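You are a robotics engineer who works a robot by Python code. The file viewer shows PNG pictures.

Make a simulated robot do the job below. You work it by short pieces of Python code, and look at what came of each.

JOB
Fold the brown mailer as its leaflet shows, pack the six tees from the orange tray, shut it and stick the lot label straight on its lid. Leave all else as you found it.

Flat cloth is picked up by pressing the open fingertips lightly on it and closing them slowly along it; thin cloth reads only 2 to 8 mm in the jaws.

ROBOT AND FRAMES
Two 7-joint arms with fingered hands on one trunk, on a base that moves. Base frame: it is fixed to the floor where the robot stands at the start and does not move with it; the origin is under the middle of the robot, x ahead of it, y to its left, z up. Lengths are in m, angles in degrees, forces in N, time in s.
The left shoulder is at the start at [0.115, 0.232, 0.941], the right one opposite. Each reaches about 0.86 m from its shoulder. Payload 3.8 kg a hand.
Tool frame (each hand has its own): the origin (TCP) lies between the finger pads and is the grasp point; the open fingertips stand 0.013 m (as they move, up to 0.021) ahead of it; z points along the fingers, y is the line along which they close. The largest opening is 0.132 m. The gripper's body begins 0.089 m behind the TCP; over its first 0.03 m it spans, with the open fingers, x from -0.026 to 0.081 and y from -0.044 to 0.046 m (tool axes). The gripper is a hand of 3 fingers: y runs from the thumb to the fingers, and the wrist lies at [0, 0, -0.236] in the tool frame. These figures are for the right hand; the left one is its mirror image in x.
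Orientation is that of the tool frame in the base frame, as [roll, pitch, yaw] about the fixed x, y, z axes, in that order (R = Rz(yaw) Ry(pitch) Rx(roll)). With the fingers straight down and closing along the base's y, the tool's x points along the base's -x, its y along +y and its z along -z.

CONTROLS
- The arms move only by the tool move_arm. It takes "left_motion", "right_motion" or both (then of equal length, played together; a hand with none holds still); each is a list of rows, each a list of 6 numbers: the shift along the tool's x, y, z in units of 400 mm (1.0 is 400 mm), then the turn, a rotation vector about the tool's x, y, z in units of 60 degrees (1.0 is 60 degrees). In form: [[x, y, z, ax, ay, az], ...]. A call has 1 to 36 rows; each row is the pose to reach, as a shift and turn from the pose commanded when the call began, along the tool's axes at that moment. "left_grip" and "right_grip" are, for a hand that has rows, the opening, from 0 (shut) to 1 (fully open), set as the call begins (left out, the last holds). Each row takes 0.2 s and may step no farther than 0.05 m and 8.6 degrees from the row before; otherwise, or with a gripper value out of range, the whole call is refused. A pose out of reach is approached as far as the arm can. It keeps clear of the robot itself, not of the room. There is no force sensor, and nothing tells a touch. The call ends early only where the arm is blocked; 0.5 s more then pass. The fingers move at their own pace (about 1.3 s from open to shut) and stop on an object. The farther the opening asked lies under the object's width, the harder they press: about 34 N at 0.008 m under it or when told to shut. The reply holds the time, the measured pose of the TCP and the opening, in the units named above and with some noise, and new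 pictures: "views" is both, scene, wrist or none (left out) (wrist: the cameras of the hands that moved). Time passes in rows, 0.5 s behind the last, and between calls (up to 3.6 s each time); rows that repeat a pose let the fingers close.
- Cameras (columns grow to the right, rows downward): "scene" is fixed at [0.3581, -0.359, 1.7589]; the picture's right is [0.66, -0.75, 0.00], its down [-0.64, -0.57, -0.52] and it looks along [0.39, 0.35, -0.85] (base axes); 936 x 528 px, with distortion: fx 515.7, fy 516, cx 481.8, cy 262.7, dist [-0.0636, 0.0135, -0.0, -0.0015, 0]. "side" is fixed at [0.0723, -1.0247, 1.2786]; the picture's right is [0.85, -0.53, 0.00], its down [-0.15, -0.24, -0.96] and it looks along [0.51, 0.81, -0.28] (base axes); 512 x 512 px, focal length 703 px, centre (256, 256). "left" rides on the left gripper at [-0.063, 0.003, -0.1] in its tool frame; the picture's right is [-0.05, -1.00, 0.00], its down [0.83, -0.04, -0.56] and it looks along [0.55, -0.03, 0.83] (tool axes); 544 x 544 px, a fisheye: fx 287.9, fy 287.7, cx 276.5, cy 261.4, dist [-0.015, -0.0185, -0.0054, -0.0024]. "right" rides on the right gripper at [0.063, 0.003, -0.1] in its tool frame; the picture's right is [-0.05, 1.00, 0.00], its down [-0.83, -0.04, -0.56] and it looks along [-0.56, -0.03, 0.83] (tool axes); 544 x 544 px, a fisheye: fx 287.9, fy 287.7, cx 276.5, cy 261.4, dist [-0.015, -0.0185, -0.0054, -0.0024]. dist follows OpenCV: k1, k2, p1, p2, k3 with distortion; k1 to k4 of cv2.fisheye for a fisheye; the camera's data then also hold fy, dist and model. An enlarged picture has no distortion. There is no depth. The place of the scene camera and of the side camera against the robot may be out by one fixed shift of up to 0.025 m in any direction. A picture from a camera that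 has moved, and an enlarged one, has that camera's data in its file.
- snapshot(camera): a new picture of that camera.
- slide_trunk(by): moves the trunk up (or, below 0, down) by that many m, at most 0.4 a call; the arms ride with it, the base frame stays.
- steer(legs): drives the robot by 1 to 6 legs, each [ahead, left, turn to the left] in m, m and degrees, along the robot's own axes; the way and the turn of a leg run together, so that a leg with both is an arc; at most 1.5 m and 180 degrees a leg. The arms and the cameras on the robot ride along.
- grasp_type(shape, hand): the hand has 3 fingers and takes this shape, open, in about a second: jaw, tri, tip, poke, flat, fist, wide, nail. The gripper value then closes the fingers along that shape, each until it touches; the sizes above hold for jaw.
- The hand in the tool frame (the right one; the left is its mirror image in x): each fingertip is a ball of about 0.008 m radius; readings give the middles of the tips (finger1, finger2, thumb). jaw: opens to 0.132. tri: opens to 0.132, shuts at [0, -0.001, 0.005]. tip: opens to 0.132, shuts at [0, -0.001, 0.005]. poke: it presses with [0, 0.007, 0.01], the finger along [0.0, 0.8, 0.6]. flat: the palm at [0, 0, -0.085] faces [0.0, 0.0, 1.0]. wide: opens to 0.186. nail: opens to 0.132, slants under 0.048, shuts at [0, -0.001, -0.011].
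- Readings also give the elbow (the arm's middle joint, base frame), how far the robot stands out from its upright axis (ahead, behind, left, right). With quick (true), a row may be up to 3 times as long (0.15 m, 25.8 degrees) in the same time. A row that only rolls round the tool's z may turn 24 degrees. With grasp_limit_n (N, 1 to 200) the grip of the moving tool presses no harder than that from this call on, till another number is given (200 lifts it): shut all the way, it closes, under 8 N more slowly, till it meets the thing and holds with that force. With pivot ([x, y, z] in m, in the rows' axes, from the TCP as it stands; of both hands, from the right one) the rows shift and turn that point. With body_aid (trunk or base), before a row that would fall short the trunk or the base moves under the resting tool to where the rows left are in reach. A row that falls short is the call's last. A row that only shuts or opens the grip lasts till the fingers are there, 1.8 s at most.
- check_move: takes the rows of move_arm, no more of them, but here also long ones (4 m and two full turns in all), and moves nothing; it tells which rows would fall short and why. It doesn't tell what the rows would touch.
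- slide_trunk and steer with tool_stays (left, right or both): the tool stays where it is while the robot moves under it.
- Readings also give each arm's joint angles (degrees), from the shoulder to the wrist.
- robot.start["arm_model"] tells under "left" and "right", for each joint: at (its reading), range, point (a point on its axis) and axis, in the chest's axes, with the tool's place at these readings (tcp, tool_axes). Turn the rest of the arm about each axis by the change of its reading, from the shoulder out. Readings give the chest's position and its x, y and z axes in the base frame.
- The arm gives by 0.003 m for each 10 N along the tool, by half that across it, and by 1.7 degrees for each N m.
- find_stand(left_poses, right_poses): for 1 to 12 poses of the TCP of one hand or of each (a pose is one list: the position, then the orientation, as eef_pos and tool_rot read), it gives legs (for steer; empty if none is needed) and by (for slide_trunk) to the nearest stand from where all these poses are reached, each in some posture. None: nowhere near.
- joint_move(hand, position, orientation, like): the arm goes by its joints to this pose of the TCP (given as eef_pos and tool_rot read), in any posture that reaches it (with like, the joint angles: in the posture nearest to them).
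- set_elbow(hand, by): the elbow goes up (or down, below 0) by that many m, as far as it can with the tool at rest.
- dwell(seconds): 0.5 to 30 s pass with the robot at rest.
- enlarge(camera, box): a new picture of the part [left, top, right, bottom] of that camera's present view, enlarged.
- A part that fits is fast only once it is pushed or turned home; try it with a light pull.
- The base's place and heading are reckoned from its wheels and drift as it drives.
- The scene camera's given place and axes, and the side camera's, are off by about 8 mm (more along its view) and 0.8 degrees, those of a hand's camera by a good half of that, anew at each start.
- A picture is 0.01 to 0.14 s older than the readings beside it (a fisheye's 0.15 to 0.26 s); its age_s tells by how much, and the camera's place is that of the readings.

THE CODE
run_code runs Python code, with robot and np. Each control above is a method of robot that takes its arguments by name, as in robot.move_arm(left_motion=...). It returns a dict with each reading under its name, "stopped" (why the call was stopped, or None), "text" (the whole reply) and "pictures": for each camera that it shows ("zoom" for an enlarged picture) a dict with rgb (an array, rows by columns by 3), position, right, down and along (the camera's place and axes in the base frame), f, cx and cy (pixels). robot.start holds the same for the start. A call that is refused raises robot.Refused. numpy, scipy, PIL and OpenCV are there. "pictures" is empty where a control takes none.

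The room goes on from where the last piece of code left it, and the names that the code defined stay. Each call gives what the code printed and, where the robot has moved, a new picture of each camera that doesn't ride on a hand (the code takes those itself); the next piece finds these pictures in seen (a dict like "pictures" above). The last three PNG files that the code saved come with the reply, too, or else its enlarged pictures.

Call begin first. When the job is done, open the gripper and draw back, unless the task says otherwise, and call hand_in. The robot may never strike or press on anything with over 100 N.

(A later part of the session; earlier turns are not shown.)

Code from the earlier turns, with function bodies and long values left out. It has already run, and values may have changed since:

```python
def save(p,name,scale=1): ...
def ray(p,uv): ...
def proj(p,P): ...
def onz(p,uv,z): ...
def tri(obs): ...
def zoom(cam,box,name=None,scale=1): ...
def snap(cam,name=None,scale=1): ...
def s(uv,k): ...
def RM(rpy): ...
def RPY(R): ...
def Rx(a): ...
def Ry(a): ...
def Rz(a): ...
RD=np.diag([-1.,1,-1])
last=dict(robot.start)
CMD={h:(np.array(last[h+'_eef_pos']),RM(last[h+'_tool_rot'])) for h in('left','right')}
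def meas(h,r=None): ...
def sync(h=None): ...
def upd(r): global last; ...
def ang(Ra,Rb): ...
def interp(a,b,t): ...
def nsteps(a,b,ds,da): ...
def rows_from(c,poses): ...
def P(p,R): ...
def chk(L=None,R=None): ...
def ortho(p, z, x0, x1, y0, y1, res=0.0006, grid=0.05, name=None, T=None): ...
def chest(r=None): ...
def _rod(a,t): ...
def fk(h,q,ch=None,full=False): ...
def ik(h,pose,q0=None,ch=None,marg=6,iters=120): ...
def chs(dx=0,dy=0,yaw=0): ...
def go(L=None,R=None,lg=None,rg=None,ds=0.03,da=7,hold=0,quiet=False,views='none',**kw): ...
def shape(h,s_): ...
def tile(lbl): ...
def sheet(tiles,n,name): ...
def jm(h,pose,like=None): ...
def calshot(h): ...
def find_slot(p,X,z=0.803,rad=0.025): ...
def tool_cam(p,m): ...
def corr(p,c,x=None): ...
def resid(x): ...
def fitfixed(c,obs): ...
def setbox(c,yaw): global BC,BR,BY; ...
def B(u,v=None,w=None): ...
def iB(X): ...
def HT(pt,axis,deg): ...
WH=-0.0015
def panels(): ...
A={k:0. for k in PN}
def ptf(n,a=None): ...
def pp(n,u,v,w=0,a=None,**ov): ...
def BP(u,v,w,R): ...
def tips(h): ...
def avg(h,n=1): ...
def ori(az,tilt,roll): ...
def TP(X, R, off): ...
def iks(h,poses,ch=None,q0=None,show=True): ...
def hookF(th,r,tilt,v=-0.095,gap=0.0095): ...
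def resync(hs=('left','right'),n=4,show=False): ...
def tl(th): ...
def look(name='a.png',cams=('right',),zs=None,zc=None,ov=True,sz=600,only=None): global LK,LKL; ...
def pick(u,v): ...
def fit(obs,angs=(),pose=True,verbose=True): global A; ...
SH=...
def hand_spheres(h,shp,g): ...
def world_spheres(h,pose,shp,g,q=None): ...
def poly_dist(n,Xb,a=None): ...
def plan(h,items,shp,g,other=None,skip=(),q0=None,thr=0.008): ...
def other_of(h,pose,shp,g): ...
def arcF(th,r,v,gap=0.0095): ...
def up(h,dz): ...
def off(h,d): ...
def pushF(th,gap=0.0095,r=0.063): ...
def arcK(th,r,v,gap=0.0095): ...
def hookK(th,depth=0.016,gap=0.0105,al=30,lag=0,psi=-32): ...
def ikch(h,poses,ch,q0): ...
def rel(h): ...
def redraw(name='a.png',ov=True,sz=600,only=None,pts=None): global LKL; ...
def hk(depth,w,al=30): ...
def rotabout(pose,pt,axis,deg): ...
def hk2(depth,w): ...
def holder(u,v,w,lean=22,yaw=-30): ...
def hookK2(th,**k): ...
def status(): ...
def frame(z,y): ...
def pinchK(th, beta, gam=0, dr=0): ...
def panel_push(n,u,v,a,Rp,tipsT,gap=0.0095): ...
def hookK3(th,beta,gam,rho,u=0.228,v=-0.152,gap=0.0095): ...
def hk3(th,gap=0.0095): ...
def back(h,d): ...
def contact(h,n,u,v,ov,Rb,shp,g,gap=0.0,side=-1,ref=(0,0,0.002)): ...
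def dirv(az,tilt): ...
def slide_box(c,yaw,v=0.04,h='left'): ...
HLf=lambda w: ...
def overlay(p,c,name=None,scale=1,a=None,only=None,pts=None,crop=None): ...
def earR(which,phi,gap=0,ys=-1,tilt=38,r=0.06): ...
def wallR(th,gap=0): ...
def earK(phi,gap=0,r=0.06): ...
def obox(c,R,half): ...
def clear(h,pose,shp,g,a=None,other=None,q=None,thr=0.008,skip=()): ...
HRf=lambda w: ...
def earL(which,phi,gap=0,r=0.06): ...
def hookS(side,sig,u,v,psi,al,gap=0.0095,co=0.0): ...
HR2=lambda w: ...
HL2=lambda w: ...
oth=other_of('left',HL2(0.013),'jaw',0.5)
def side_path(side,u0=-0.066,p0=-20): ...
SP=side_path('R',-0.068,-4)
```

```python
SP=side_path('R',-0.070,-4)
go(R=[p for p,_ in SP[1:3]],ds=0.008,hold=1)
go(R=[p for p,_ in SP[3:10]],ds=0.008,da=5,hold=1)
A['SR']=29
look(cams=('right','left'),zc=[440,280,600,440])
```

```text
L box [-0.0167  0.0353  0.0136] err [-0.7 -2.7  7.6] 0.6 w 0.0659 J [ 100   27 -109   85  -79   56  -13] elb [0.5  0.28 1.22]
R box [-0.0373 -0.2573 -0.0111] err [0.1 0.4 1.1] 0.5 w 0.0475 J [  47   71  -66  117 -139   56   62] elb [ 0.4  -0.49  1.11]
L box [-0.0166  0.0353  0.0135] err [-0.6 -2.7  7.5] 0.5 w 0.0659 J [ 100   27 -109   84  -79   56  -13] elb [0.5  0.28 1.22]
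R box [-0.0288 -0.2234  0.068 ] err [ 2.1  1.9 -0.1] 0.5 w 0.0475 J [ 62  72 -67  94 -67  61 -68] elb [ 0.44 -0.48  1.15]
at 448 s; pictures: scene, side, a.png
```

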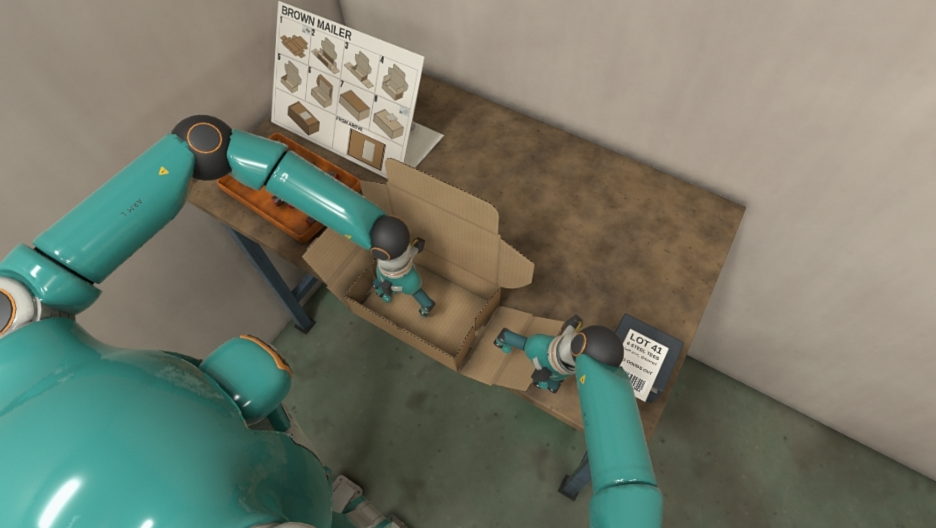

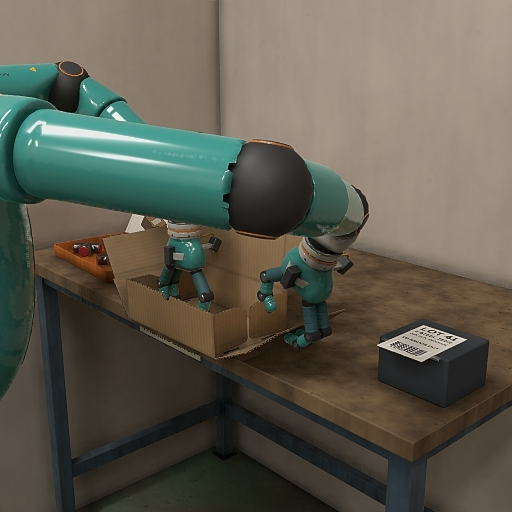

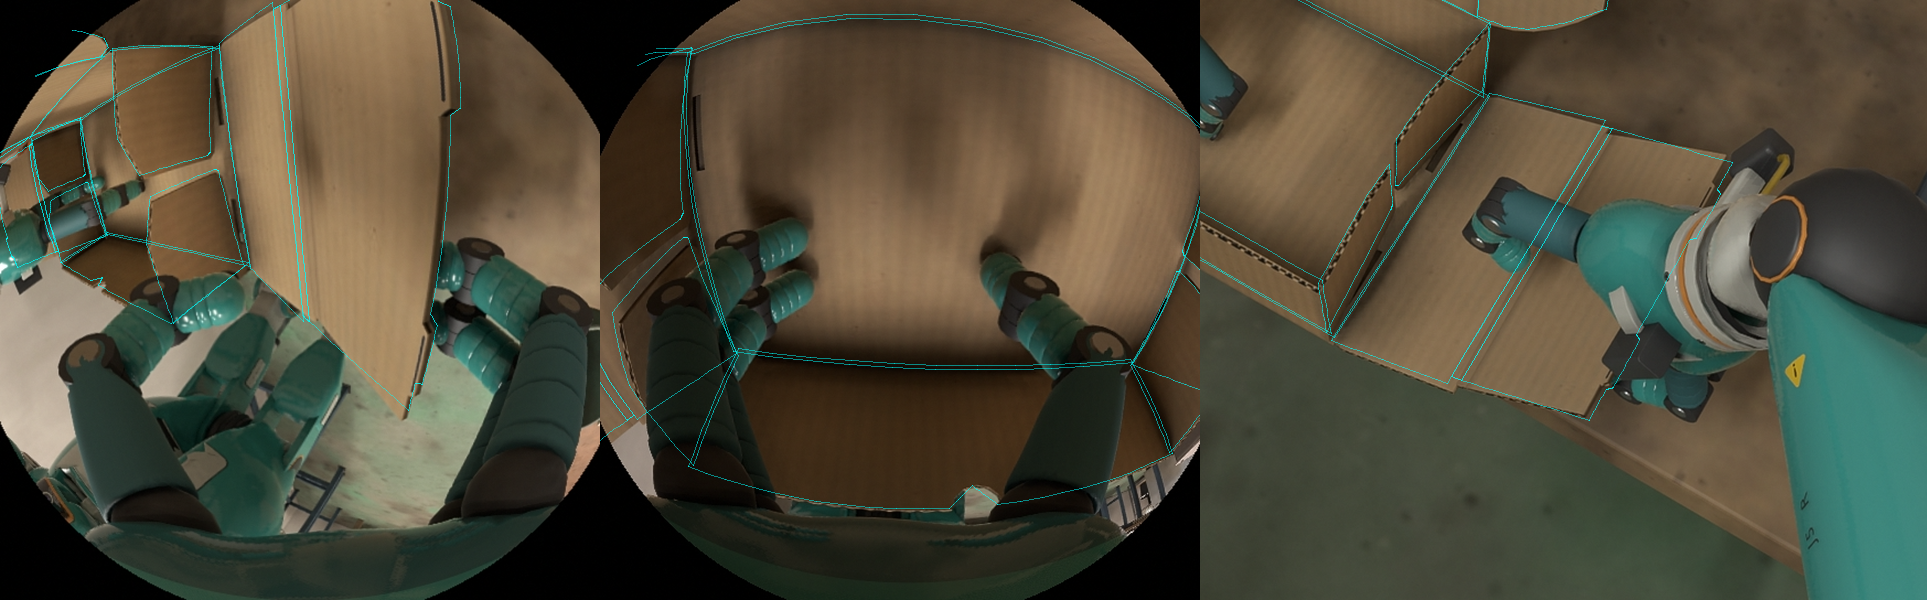

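```python
go(R=[p for p,_ in SP[10:]],ds=0.008,da=5,hold=3)
A.update(SR=88,TR=7,IR=7)
look(cams=('right','left'),zc=[400,260,560,420])
```

```text
L box [-0.0166  0.0351  0.0136] err [-0.6 -2.9  7.6] 0.6 w 0.0664 J [ 100   27 -109   84  -79   56  -13] elb [0.5  0.28 1.22]
R box [-0.0242 -0.0935  0.1424] err [-0.3 -0.9  2.2] 0.4 w 0.0477 J [ 84  57 -73 103 -82  72 -31] elb [ 0.51 -0.39  1.2 ]
at 454 s; pictures: scene, side, a.png
```

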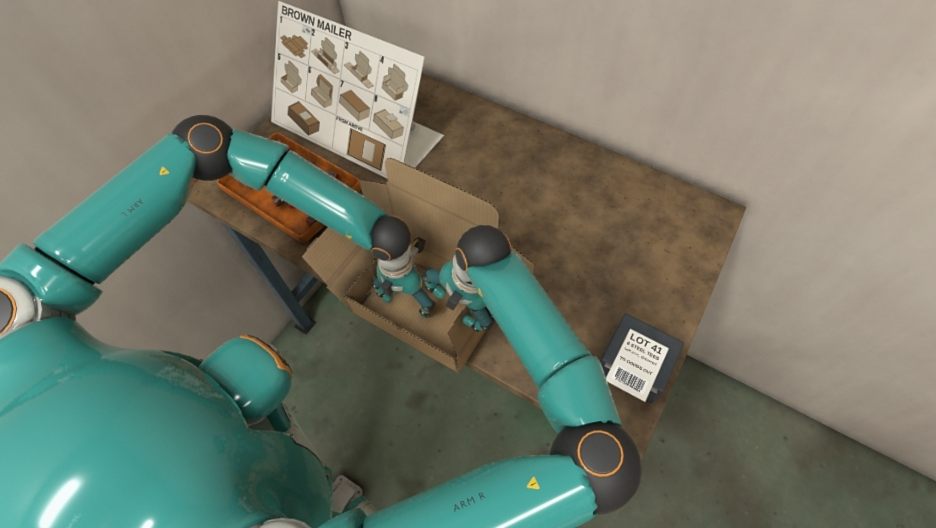

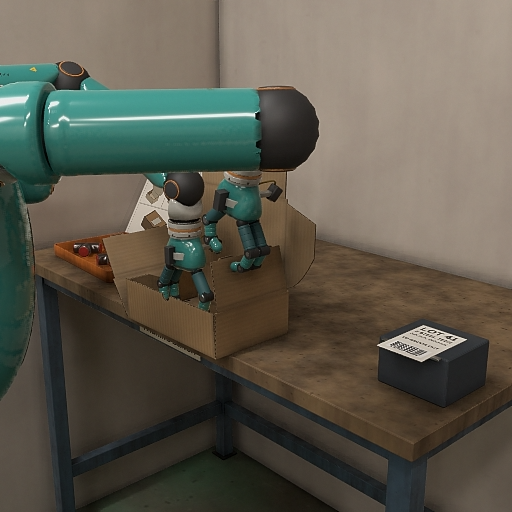

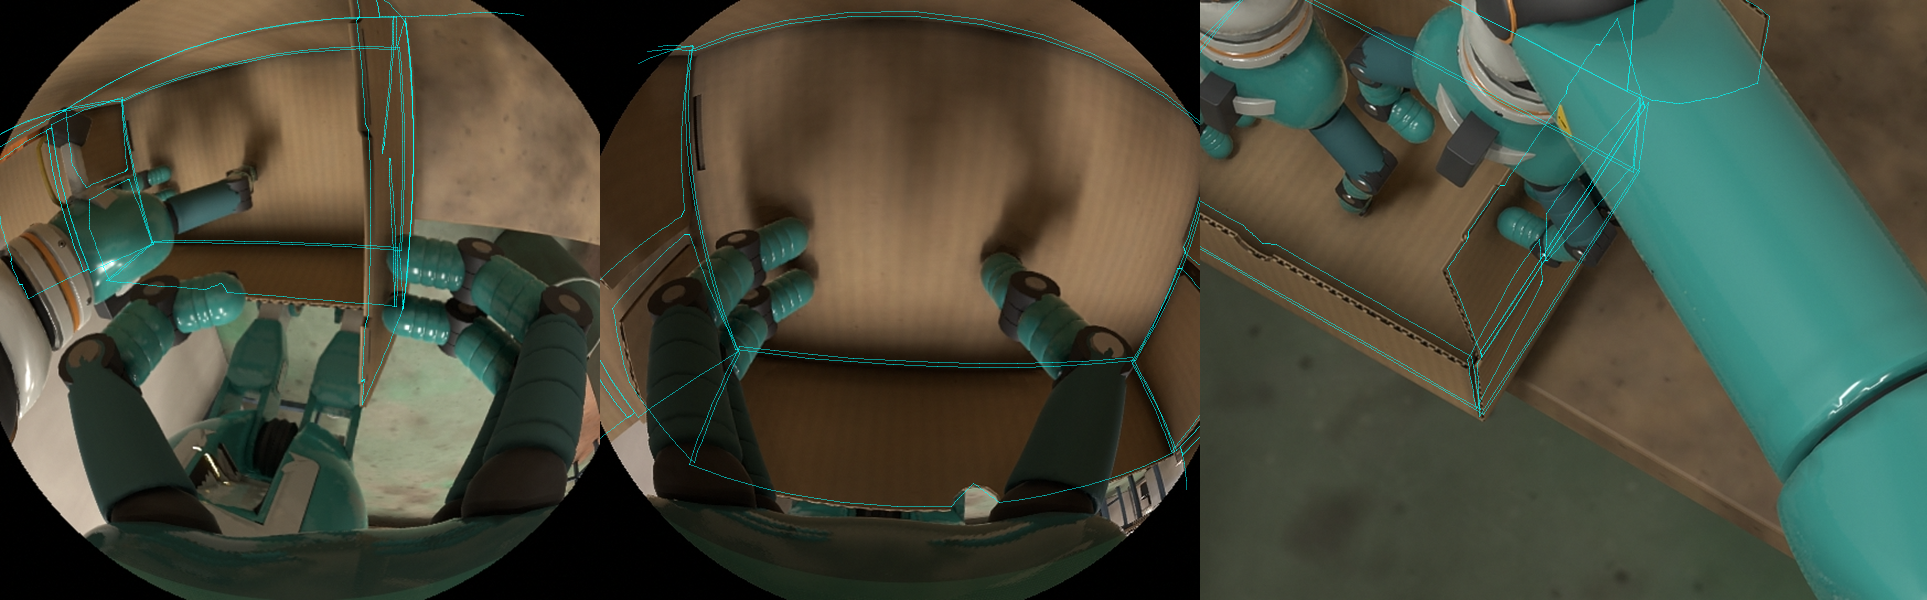

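```python
go(R=[hookS('R',t,-0.025,0.272,-88,np.interp(t,[30,90],[30,15])) for t in range(90,54,-5)]+[hookS('R',55,-0.025,0.272,-88,22,gap=0.02)],ds=0.012,hold=1,quiet=True)
go(R=[hookS('R',55,-0.025,0.33,-88,22,gap=0.025)],quiet=True)
A.update(SR=50,TR=3,IR=3)
def rollpose(side,sig,rho,wf=None,tau=None,g=None,u=-0.012,d=None,fgap=0.0,sq=0.0):
    sg=1 if side=='L' else -1
    d=d or np.interp(rho,[0,120,180],[0.06,0.058,0.05])
    ov={'S'+side:sig,'T'+side:rho/2,'I'+side:rho/2}
    Pt=pp('I'+side,u,sg*(0.2135+d),WH-0.0095+sq,**ov)
    if wf is not None:
        Pf=pp('S'+side,u,sg*(0.128+wf-WH),WH-0.0095-fgap,**ov); yv=Pf-Pt; D=np.linalg.norm(yv); yv/=D; g=(D-0.017)/0.132
    else:
        t=np.radians(tau); yv=np.array([0,sg*np.sin(t),-np.cos(t)]); D=0.017+0.132*g
    z=np.array([0,sg*yv[2],-sg*yv[1]]); Rb=frame(z,yv)
    return TP(Pt,Rb,[0,-D/2-0.0005,0.004]),g,ov
def roll_path(side):
    L_=[rollpose(side,s_,r_,tau=28,g=0.5) for s_,r_ in((50,4),(60,6),(70,8),(80,10),(89,14))]
    L_+=[rollpose(side,90,r_,tau=t_,g=0.5) for r_,t_ in((22,30),(30,32),(40,36),(50,41),(60,46),(70,51),(80,56))]
    L_+=[rollpose(side,90,r_,wf=w_) for r_,w_ in((90,.05),(100,.047),(110,.044),(120,.04),(130,.036),(140,.033),(150,.03),(160,.028),(170,.028),(180,.028))]
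    return L_
RP=roll_path('R'); q=[62,72,-67,94,-67,61,-68]
for ps,g,ov in RP[::2]+RP[-1:]:
    print('g%.2f'%g,end=' '); q=plan('right',[(ps,ov)],'jaw',g,oth,q0=q,thr=0.01)
look(cams=('right','left'),zc=[400,260,560,420])
```

```text
g0.50 {'SR': 50, 'TR': 2.0, 'IR': 2.0} [  50   62  -56   62  -35   78 -105]  m36 ['IR/thtip 1', 'DISP/f+0 8']
g0.50 {'SR': 70, 'TR': 4.0, 'IR': 4.0} [ 51  64 -54  74 -37  71 -96]  m43 ['IR/thtip 1']
g0.50 {'SR': 89, 'TR': 7.0, 'IR': 7.0} [ 51  62 -53  82 -41  64 -89]  m50 ['IR/thtip 0']
g0.50 {'SR': 90, 'TR': 15.0, 'IR': 15.0} [ 54  62 -56  85 -46  60 -84]  m53 ['SR/f+tip 9', 'IR/thtip 0']
g0.50 {'SR': 90, 'TR': 25.0, 'IR': 25.0} [ 60  62 -62  90 -54  57 -74]  m52 ['eFR/f-tip 8', 'SR/f+tip 0', 'TR/f+tip 6', 'IR/thtip -0']
g0.50 {'SR': 90, 'TR': 35.0, 'IR': 35.0} [ 67  61 -68  94 -65  56 -62]  m49 ['eFR/f-tip 4', 'SR/f+tip -4', 'TR/f+tip 10', 'IR/thtip -0', 'OTHER thtip/th0 54']
g0.51 {'SR': 90, 'TR': 45.0, 'IR': 45.0} [ 72  59 -73  95 -74  57 -52]  m47 ['eFR/f-tip 5', 'SR/f+tip -3', 'IR/thtip -1', 'OTHER thtip/th1 36']
g0.46 {'SR': 90, 'TR': 55.0, 'IR': 55.0} [ 77  55 -79  96 -82  61 -42]  m47 ['eFR/f-tip 5', 'SR/f+tip -3', 'IR/thtip -1', 'OTHER thtip/th1 27']
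g0.38 {'SR': 90, 'TR': 65.0, 'IR': 65.0} [ 80  53 -82  95 -87  64 -37]  m47 ['eFR/f-tip 4', 'SR/f+tip -4', 'IR/thtip -1', 'OTHER th2/th1 30']
g0.26 {'SR': 90, 'TR': 75.0, 'IR': 75.0} [ 81  51 -85  94 -90  66 -34]  m48 ['eFR/f-tip 3', 'eKR/f+tip 9', 'SR/f-tip -5', 'IR/thtip -4', 'OTHER th1/th1 32']
g0.13 {'SR': 90, 'TR': 85.0, 'IR': 85.0} [ 84  48 -88  94 -92  69 -31]  m45 ['eFR/thtip -2', 'eKR/f+tip 8', 'SR/f-tip -6', 'IR/thtip -7', 'OTHER th1/th1 36']
g0.06 {'SR': 90, 'TR': 90.0, 'IR': 90.0} [ 85  47 -90  93 -93  70 -30]  m43 ['eFR/th2 -8', 'eKR/f+tip 7', 'SR/f-tip -7', 'IR/thtip -8', 'OTHER th1/th1 41']
at 459 s; pictures: scene, side, a.png
```

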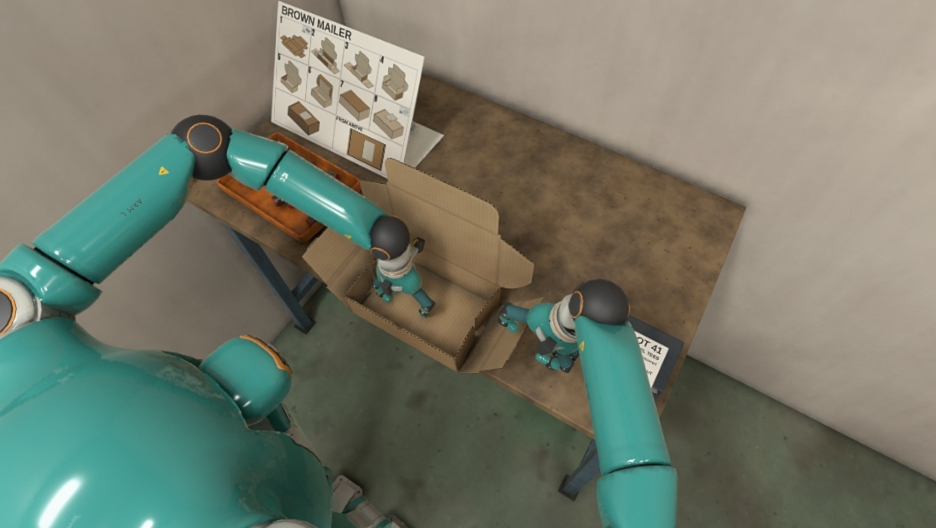

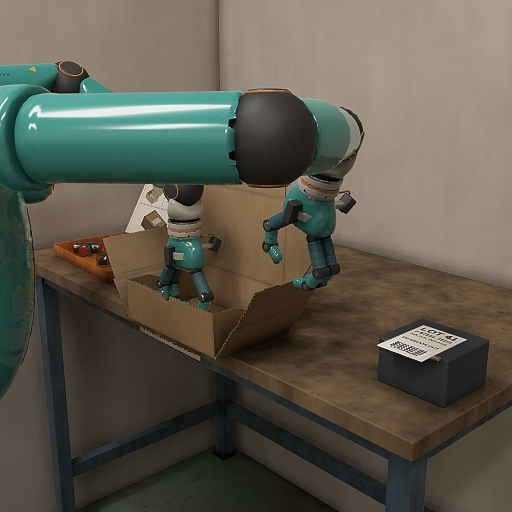

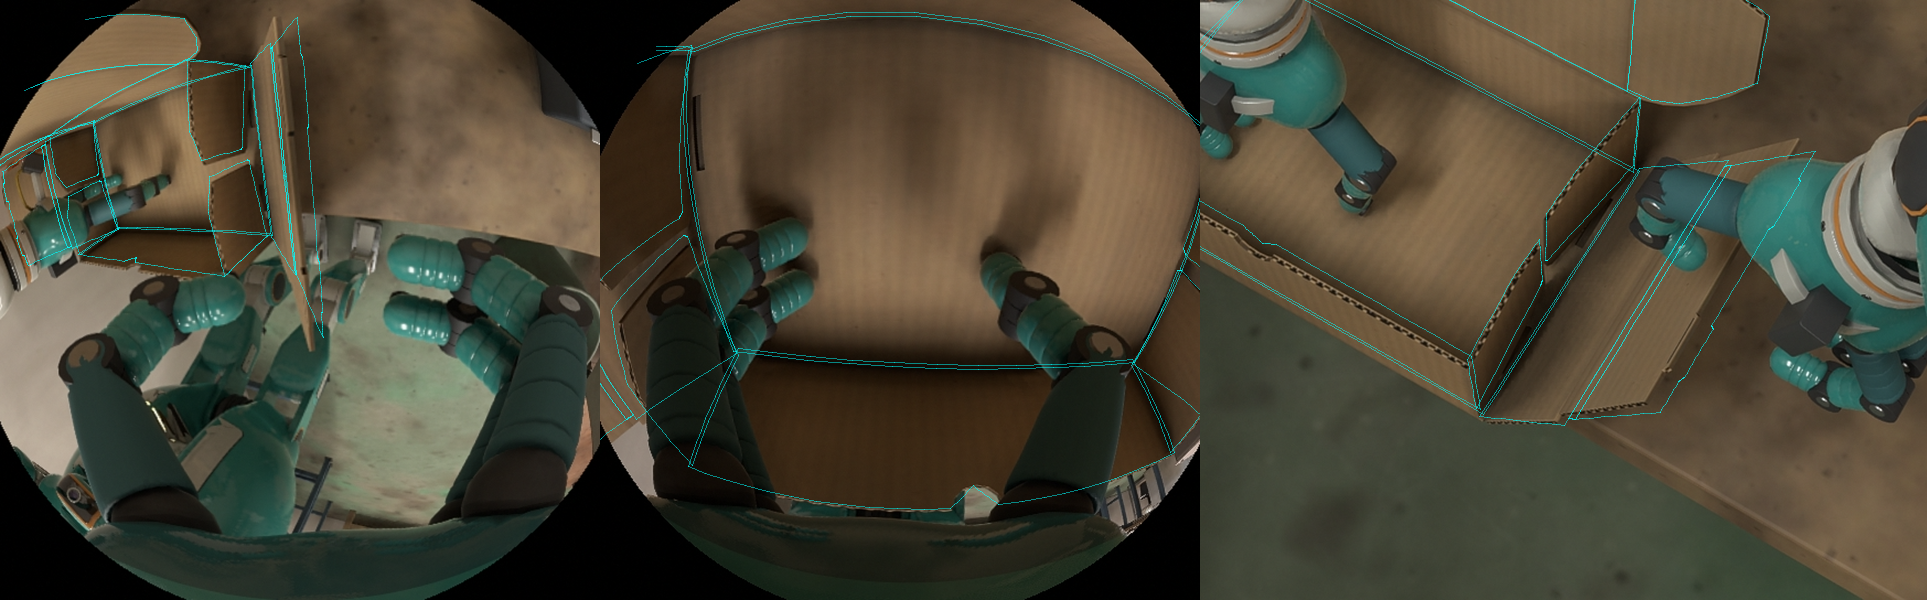

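```python
SH['jaw'][0.02]=([(.045,-.038),(.028,-.008),(.009,.005)],[(-.043,-.04),(-.02,-.014),(-.0095,.004)])
A.update(SR=54,TR=4,IR=4)
def roll_path(side):
    L_=[rollpose(side,s_,r_,tau=t_,g=0.5) for s_,r_,t_ in((52,8,42),(60,9,38),(70,10,34),(80,12,31),(89,15,30))]
    L_+=[rollpose(side,90,r_,tau=t_,g=0.5) for r_,t_ in((22,30),(30,31),(40,34),(50,39),(60,43),(70,47.5),(80,52.5),(90,57.5))]
    return L_
RP=roll_path('R'); q=[62,72,-67,94,-67,61,-68]
for ps,g,ov in RP[:2]+RP[6:]:
    q=plan('right',[(ps,ov)],'jaw',g,oth,q0=q,thr=0.005)
go(R=off('right',[0,-0.04,0.03]),quiet=True)
shape('right','jaw')
st=RP[0][0]; s0=P(st[0]+BR@np.array([0,-0.02,0.0]),st[1])
go(R=P(s0[0]+BR@np.array([0,-0.02,0.05]),s0[1]),rg=0.5,quiet=True)
go(R=s0,ds=0.015,quiet=True)
go(R=[p for p,_,_ in RP[:9]],ds=0.006,da=4,hold=2)
A.update(SR=90,TR=25,IR=25)
print(last['right_fingertips'])
look(cams=('right','left'),zs=[170,220,340,390])
```

```text
{'SR': 52, 'TR': 4.0, 'IR': 4.0} [ 56  69 -60  75 -46  70 -93]  m44 ['IR/th2 0', 'DISP/f+0 17']
{'SR': 60, 'TR': 4.5, 'IR': 4.5} [ 55  68 -59  76 -43  69 -93]  m44 ['IR/thtip 1']
{'SR': 90, 'TR': 15.0, 'IR': 15.0} [ 53  61 -55  85 -45  61 -85]  m53 ['IR/thtip 0']
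{'SR': 90, 'TR': 20.0, 'IR': 20.0} [ 55  61 -57  87 -48  59 -81]  m55 ['SR/f+tip 1', 'IR/thtip -0']
{'SR': 90, 'TR': 25.0, 'IR': 25.0} [ 58  62 -60  89 -53  57 -76]  m53 ['SR/f+tip -2', 'IR/thtip -0']
{'SR': 90, 'TR': 30.0, 'IR': 30.0} [ 61  61 -63  91 -57  56 -71]  m52 ['eFR/f-tip 3', 'SR/f+tip -5', 'IR/thtip -0']
{'SR': 90, 'TR': 35.0, 'IR': 35.0} [ 64  61 -66  92 -62  55 -66]  m50 ['eFR/f-tip 1', 'SR/f+tip -7', 'IR/thtip -0', 'OTHER thtip/th0 54']
{'SR': 90, 'TR': 40.0, 'IR': 40.0} [ 67  60 -69  93 -67  55 -60]  m49 ['eFR/f-tip 1', 'SR/f-tip -7', 'IR/thtip -1', 'OTHER thtip/th1 45']
{'SR': 90, 'TR': 45.0, 'IR': 45.0} [ 70  59 -72  94 -72  56 -55]  m48 ['eFR/f-tip 2', 'SR/f+tip -6', 'IR/thtip -1', 'OTHER thtip/th1 36']
right jaw 0.1311 [[0.0122, 0.0728, 0.005], [-0.0119, 0.0728, 0.0044], [-0.0003, -0.0743, 0.0039]]
L box [-0.0165  0.0352  0.0135] err [-0.5 -2.8  7.5] 0.5 w 0.0659 J [ 100   27 -109   84  -79   56  -13] elb [0.5  0.28 1.22]
R box [-0.0119 -0.1166  0.1002] err [ 0.1 -1.   1.6] 0.4 w 0.0669 J [ 61  62 -64  89 -50  56 -77] elb [ 0.46 -0.45  1.12]
[[0.0119, 0.0407, 0.0059], [-0.0113, 0.0402, 0.0052], [-0.0008, -0.0428, 0.0044]]
at 471 s; pictures: scene, side, a.png
```

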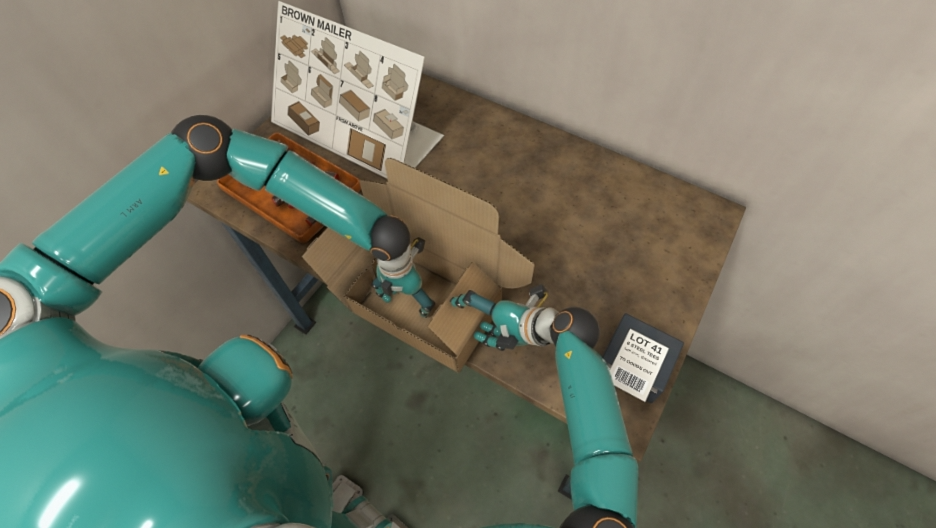

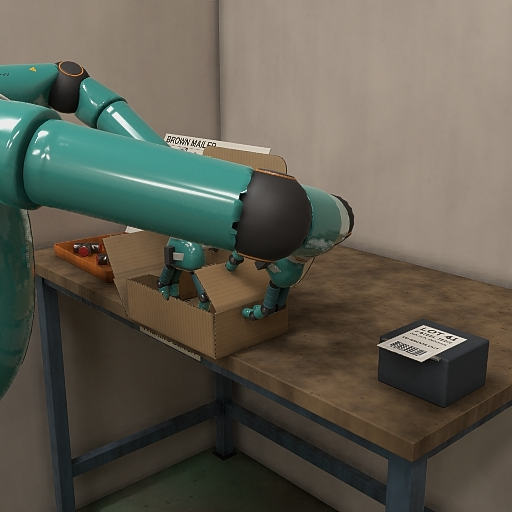

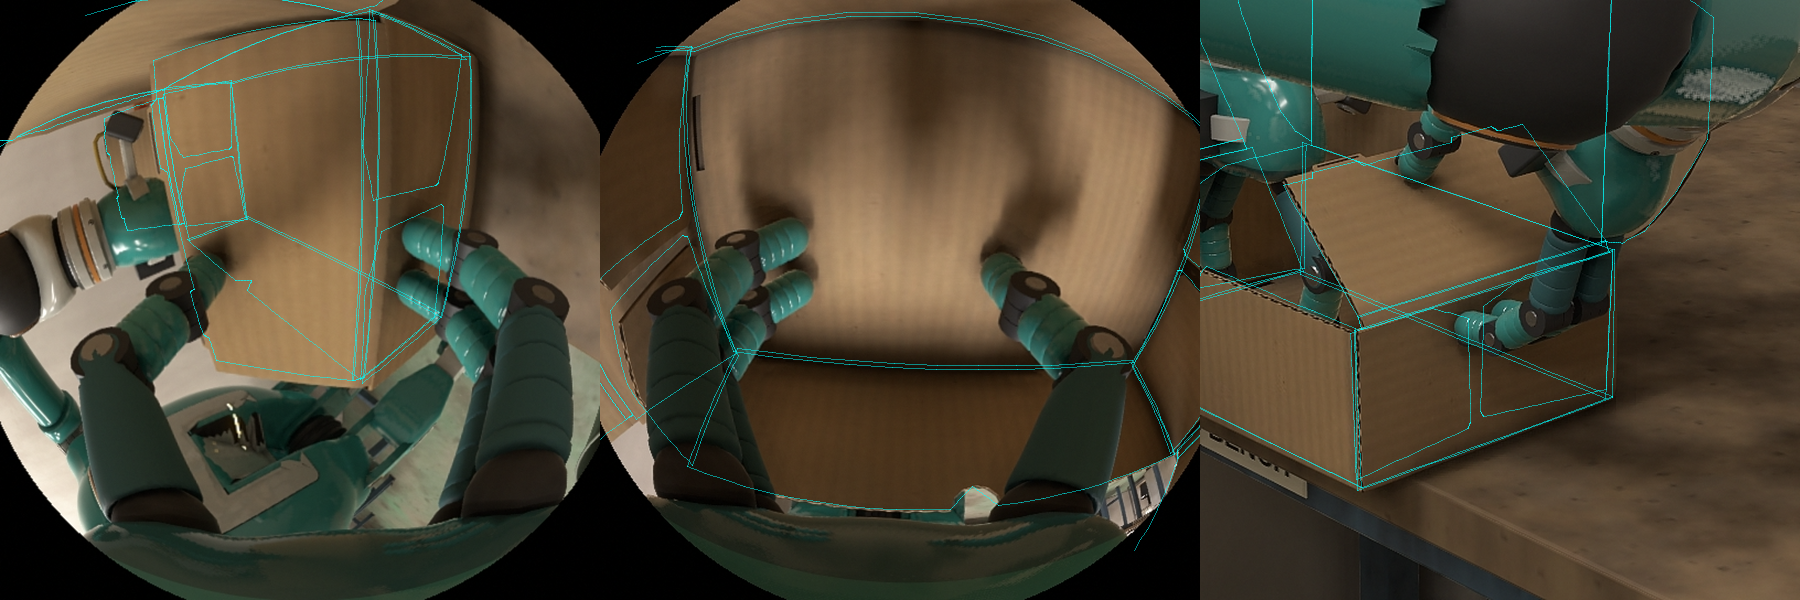

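```python
from scipy.optimize import brentq
def roll_fixed(side,rho,g=0.5,fgap=0.001):
    wf=brentq(lambda w:rollpose(side,90,rho,wf=w,fgap=fgap)[1]-g,0.02,0.078)
    return rollpose(side,90,rho,wf=wf,fgap=fgap)[0],wf
print([round(roll_fixed('R',r_)[1],3) for r_ in range(55,111,10)])
go(R=[roll_fixed('R',r_)[0] for r_ in range(55,101,5)],ds=0.006,da=4,hold=2)
A.update(TR=50,IR=50)
look(cams=('right','left'),zs=[170,220,340,390])
```

```text
[0.064, 0.063, 0.061, 0.056, 0.049, 0.039]
L box [-0.0166  0.0354  0.0134] err [-0.6 -2.6  7.4] 0.5 w 0.0657 J [ 100   27 -109   84  -79   56  -13] elb [0.5  0.28 1.22]
R box [-0.0124 -0.1026  0.068 ] err [-0.4  0.9  1.9] 0.2 w 0.0662 J [ 77  58 -81  95 -74  55 -49] elb [ 0.5  -0.41  1.17]
at 474 s; pictures: scene, side, a.png
```

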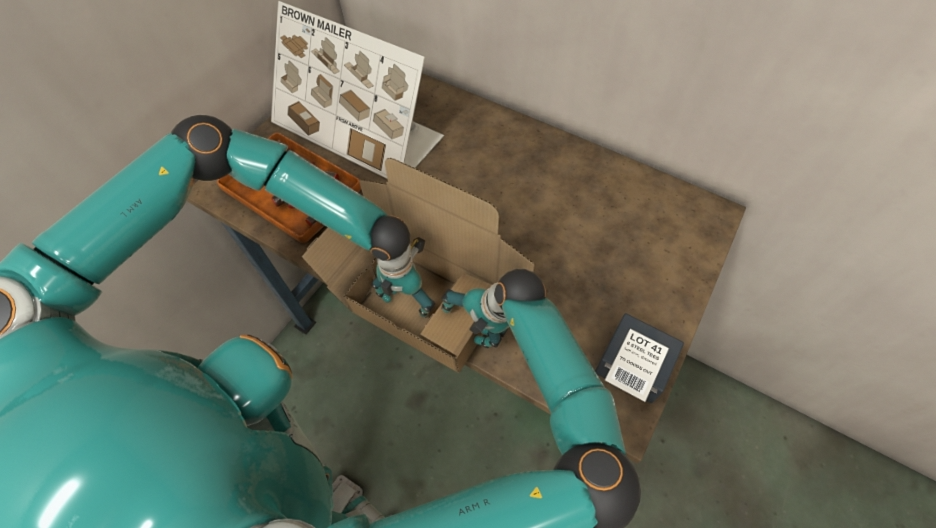

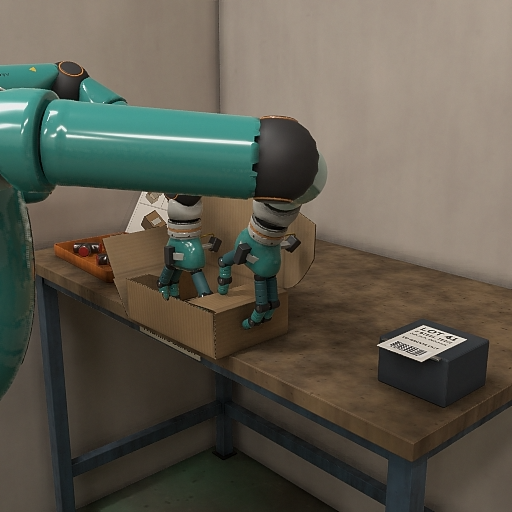

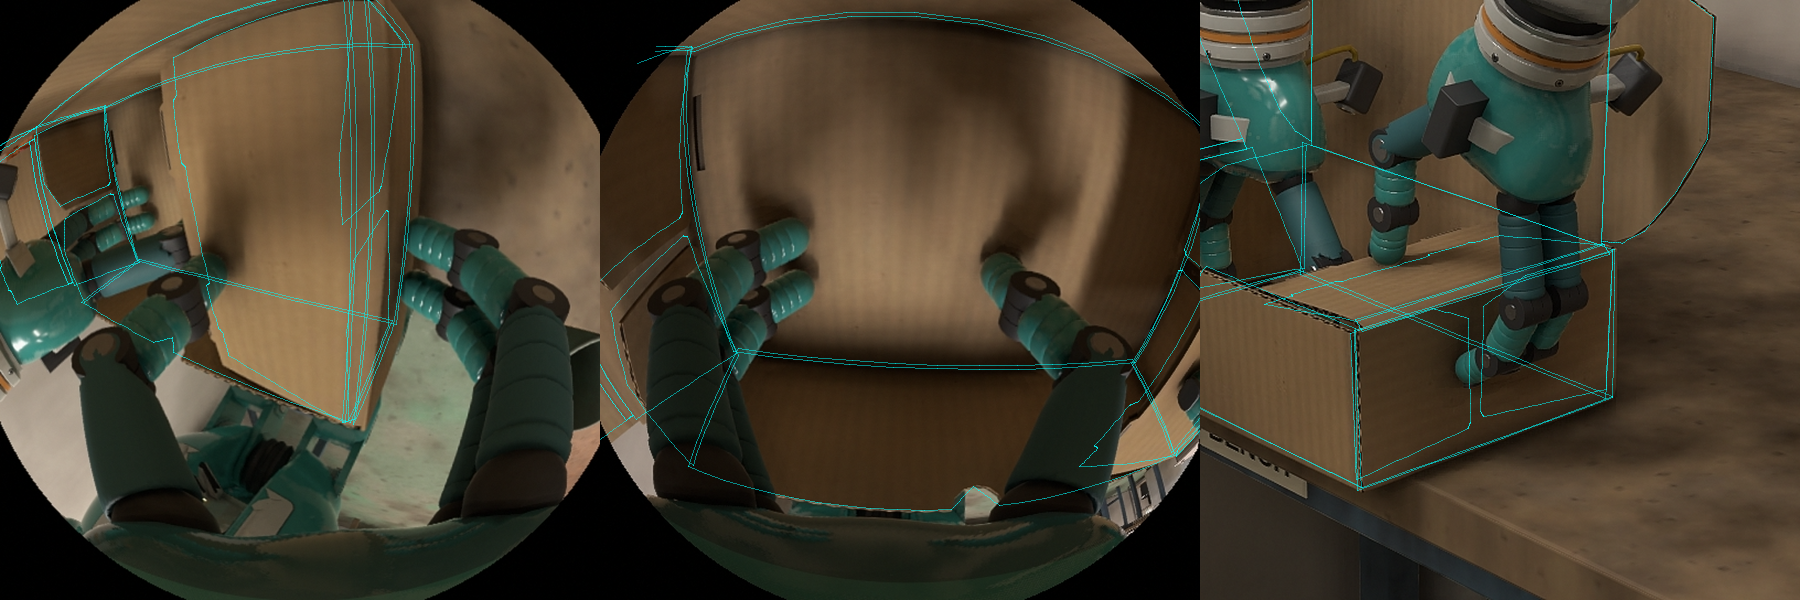

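```python
def roll_step(side,rho,fgap=0.001,sq=0.0):
    h='left' if side=='L' else 'right'
    wf=np.interp(rho,[100,120,150,180],[0.044,0.038,0.031,0.029])
    ps,g,ov=rollpose(side,90,rho,wf=wf,fgap=fgap,sq=sq)
    go(**{side:ps,h[0]+'g':max(g,0)},ds=0.008,da=6,quiet=True)
    print(rho,'g%.3f'%g,'cmd w %.4f'%(g*0.132),'w',last[h+'_width'],'err',np.round(BR.T@(meas(h)[0]-CMD[h][0])*1000,1),'%.1f'%ang(meas(h)[1],CMD[h][1]))
for r_ in (110,119,127,135,143,150): roll_step('R',r_)
A.update(TR=75,IR=75)
look(cams=('right','left'),zs=[170,220,340,390])
```

```text
110 g0.472 cmd w 0.0623 w 0.0577 err [ 1.5 -0.5  2.4] 0.2
119 g0.439 cmd w 0.0580 w 0.0583 err [1.  1.5 1.3] 0.2
127 g0.400 cmd w 0.0528 w 0.053 err [0.3 0.7 0.8] 0.3
135 g0.357 cmd w 0.0471 w 0.0459 err [1.1 0.4 1.2] 0.1
143 g0.310 cmd w 0.0410 w 0.0393 err [-0.3  0.4  1.7] 0.2
150 g0.268 cmd w 0.0354 w 0.0358 err [-0.6  0.2  1.2] 0.3
at 478 s; pictures: scene, side, a.png
```

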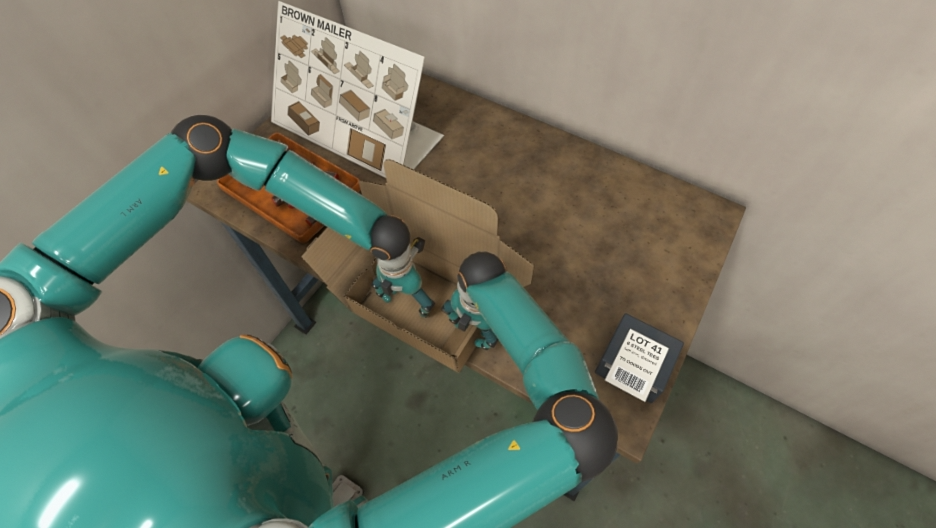

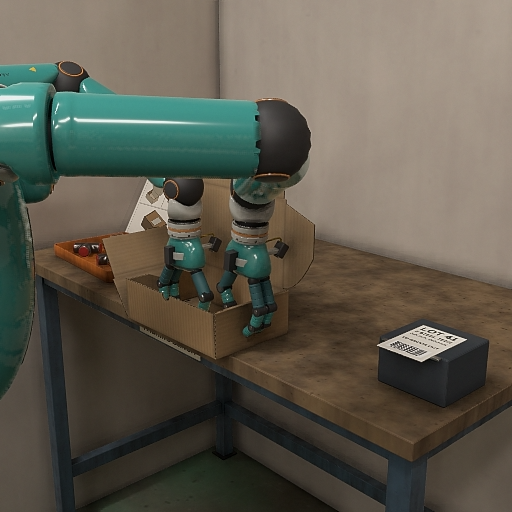

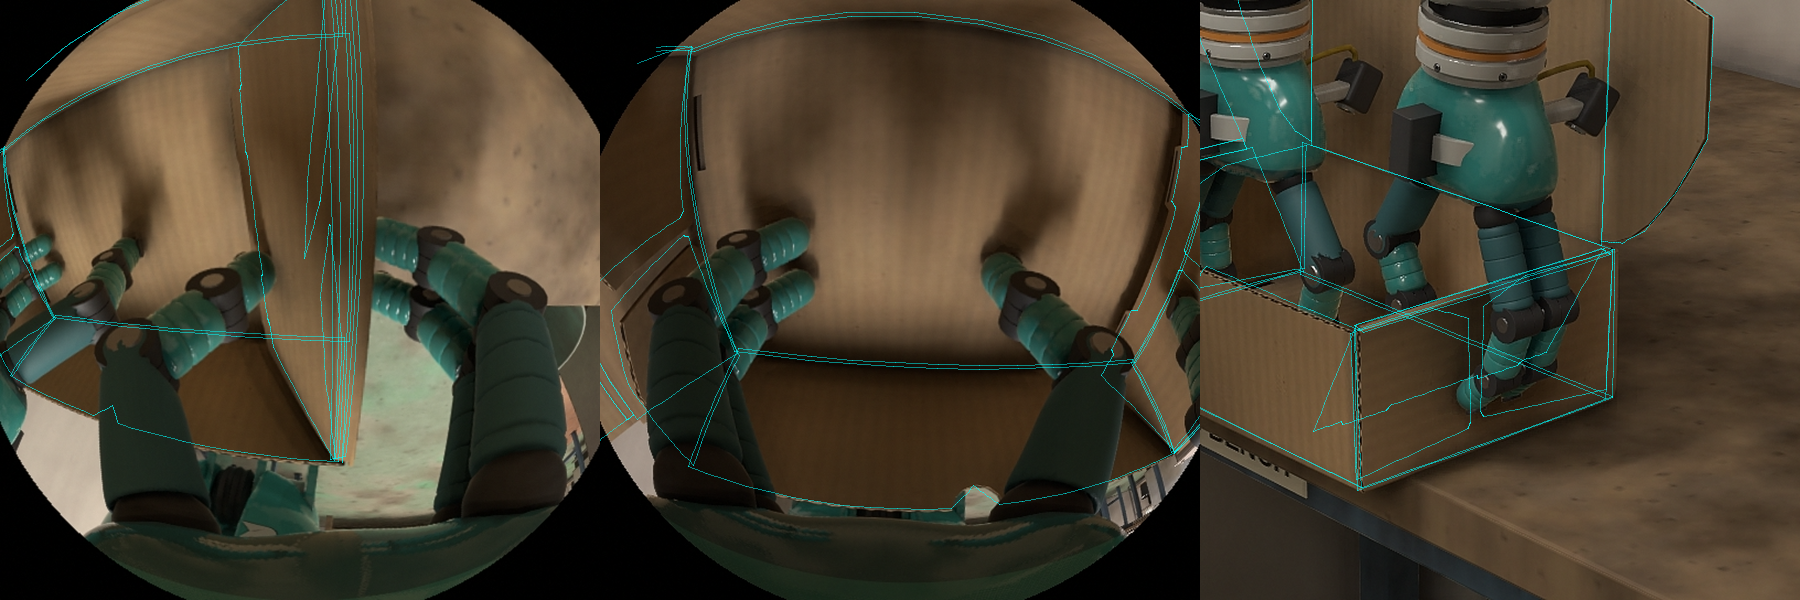

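```python
for r_ in (157,163,169,175,180): roll_step('R',r_,fgap=0.0005)
A.update(TR=90,IR=90,eFR=90,eKR=90)
print(last['right_fingertips'])
look(cams=('right','left'),zs=[170,220,340,390])
pz=zoom('left',[420,80,544,330],'b.png',1.5)
```

```text
157 g0.219 cmd w 0.0290 w 0.0261 err [ 1.2 -2.9  1.2] 0.2
163 g0.180 cmd w 0.0238 w 0.026 err [ 1.3 -0.6  2.8] 0.4
169 g0.141 cmd w 0.0186 w 0.0237 err [0.1 1.3 2.6] 0.3
175 g0.101 cmd w 0.0134 w 0.0231 err [0.1 3.8 3.5] 0.8
180 g0.069 cmd w 0.0090 w 0.0228 err [-0.1  5.5  4.2] 1.2
[[0.0113, 0.0178, 0.0034], [-0.0122, 0.0182, 0.0041], [0.0002, -0.0151, 0.0022]]
at 481 s; pictures: scene, side, a.png, b.png
```

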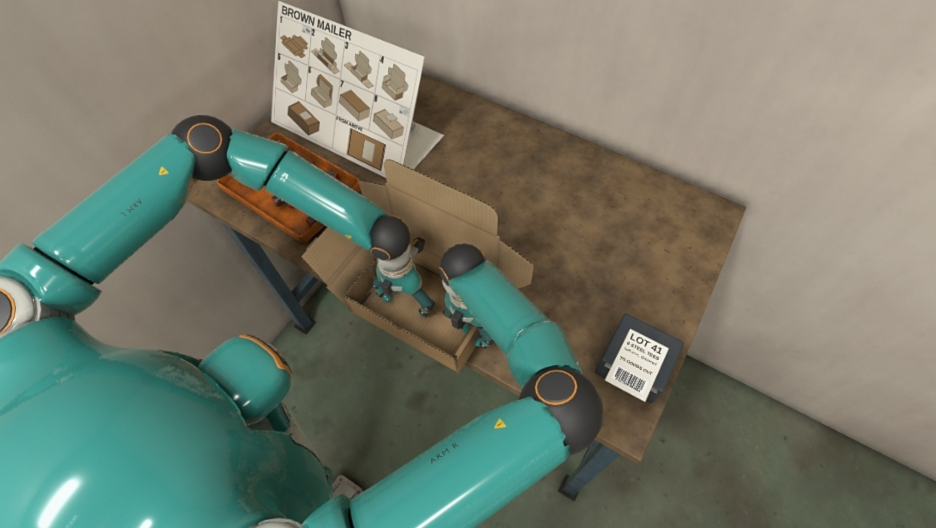

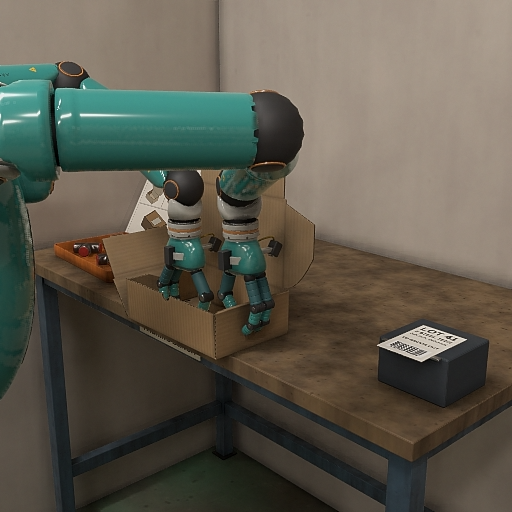

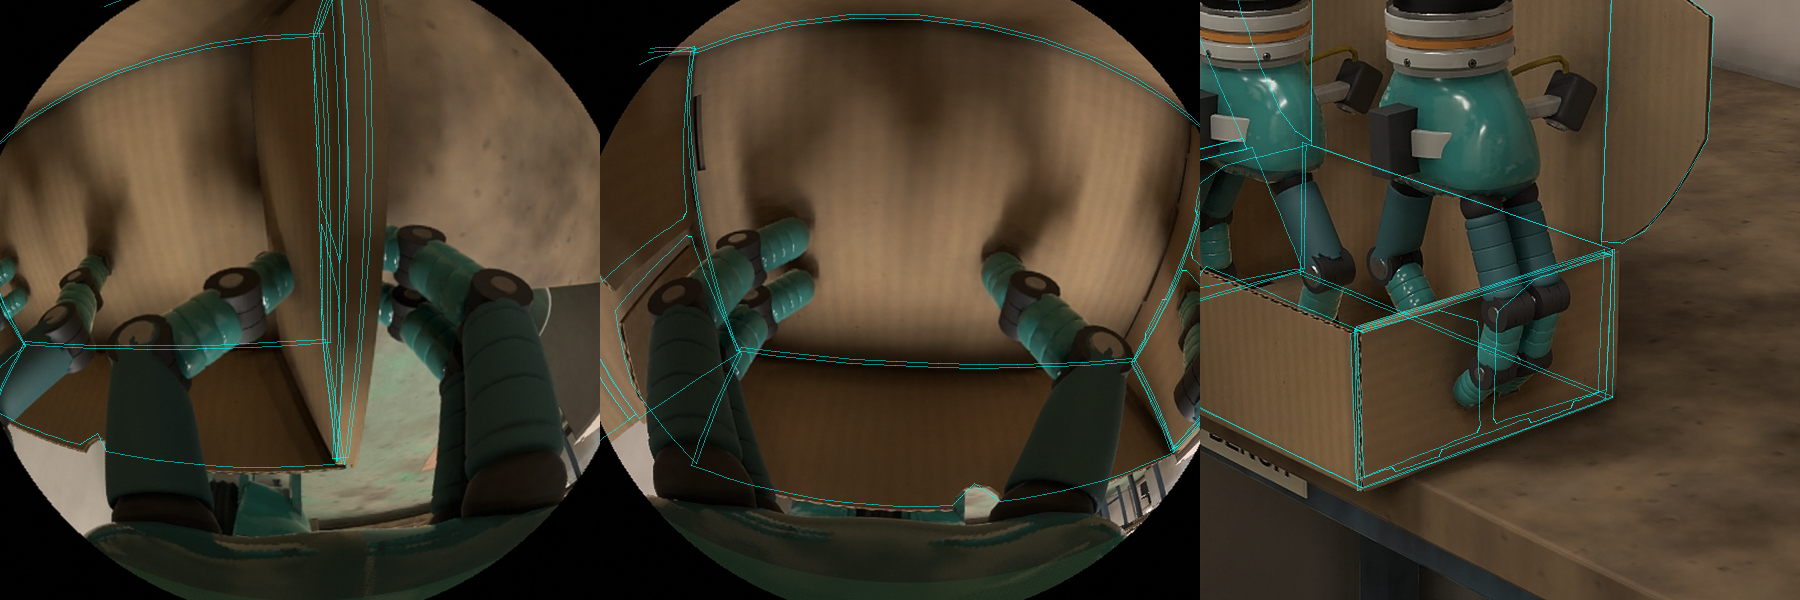

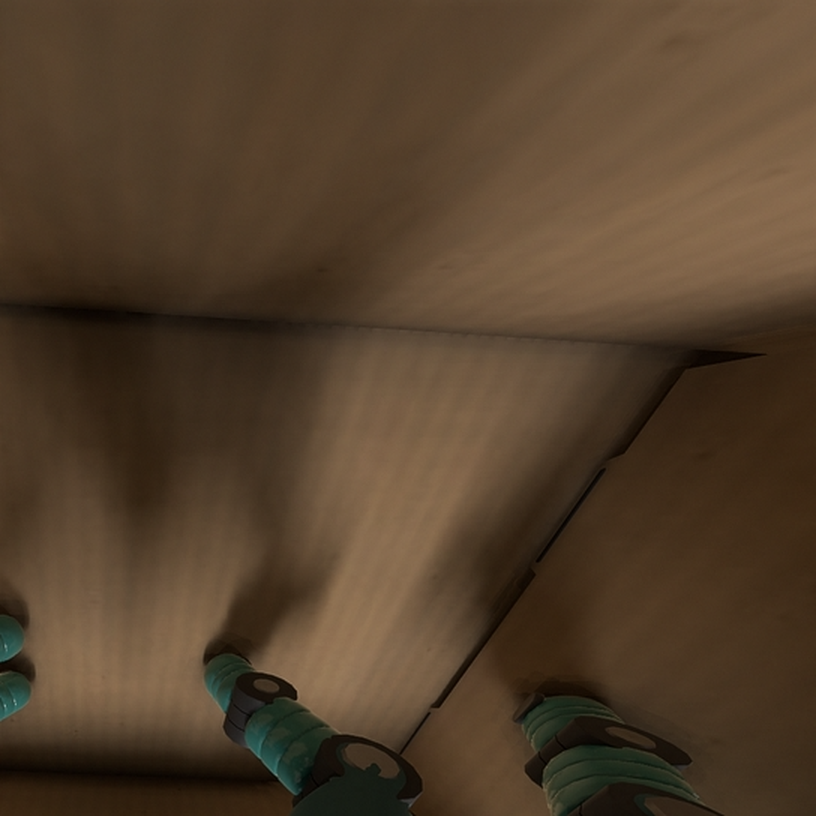

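```python
q_=corr(pz,'left')
for px in((605,460),(535,570),(686,366),(433,710)): print(iB(onz(q_,s(px,1.5),BC[2]+0.001)))
print(iB(tips('right')))
go(R=off('right',[0,0.005,0.002]),ds=0.003,hold=1)
print(iB(tips('right')))
pr=zoom('right',[200,280,400,480],'a.png',1.5)
ps_=zoom('side',[190,285,260,355],'b.png',1.6)
pz=zoom('left',[420,80,544,330],'c.png',1.5)
```

```text
[ 0.0571 -0.0996  0.001 ]
[ 0.0271 -0.1025  0.001 ]
[ 0.0766 -0.103   0.001 ]
[-0.0318 -0.1027  0.001 ]
[[-0.0006 -0.1376  0.0339]
 [-0.0241 -0.1383  0.0331]
 [-0.0121 -0.1048  0.0337]]
L box [-0.0166  0.0352  0.0136] err [-0.6 -2.8  7.6] 0.7 w 0.066 J [ 100   27 -109   84  -79   56  -13] elb [0.49 0.28 1.22]
R box [-0.0119 -0.1193  0.0365] err [0.1 1.  2.2] 0.7 w 0.0226 J [ 88  45 -93  93 -92  70 -28] elb [ 0.54 -0.33  1.19]
[[ 0.0004 -0.1373  0.0322]
 [-0.024  -0.1377  0.0332]
 [-0.0118 -0.1043  0.0336]]
at 482 s; pictures: scene, side, a.png, b.png, c.png
```

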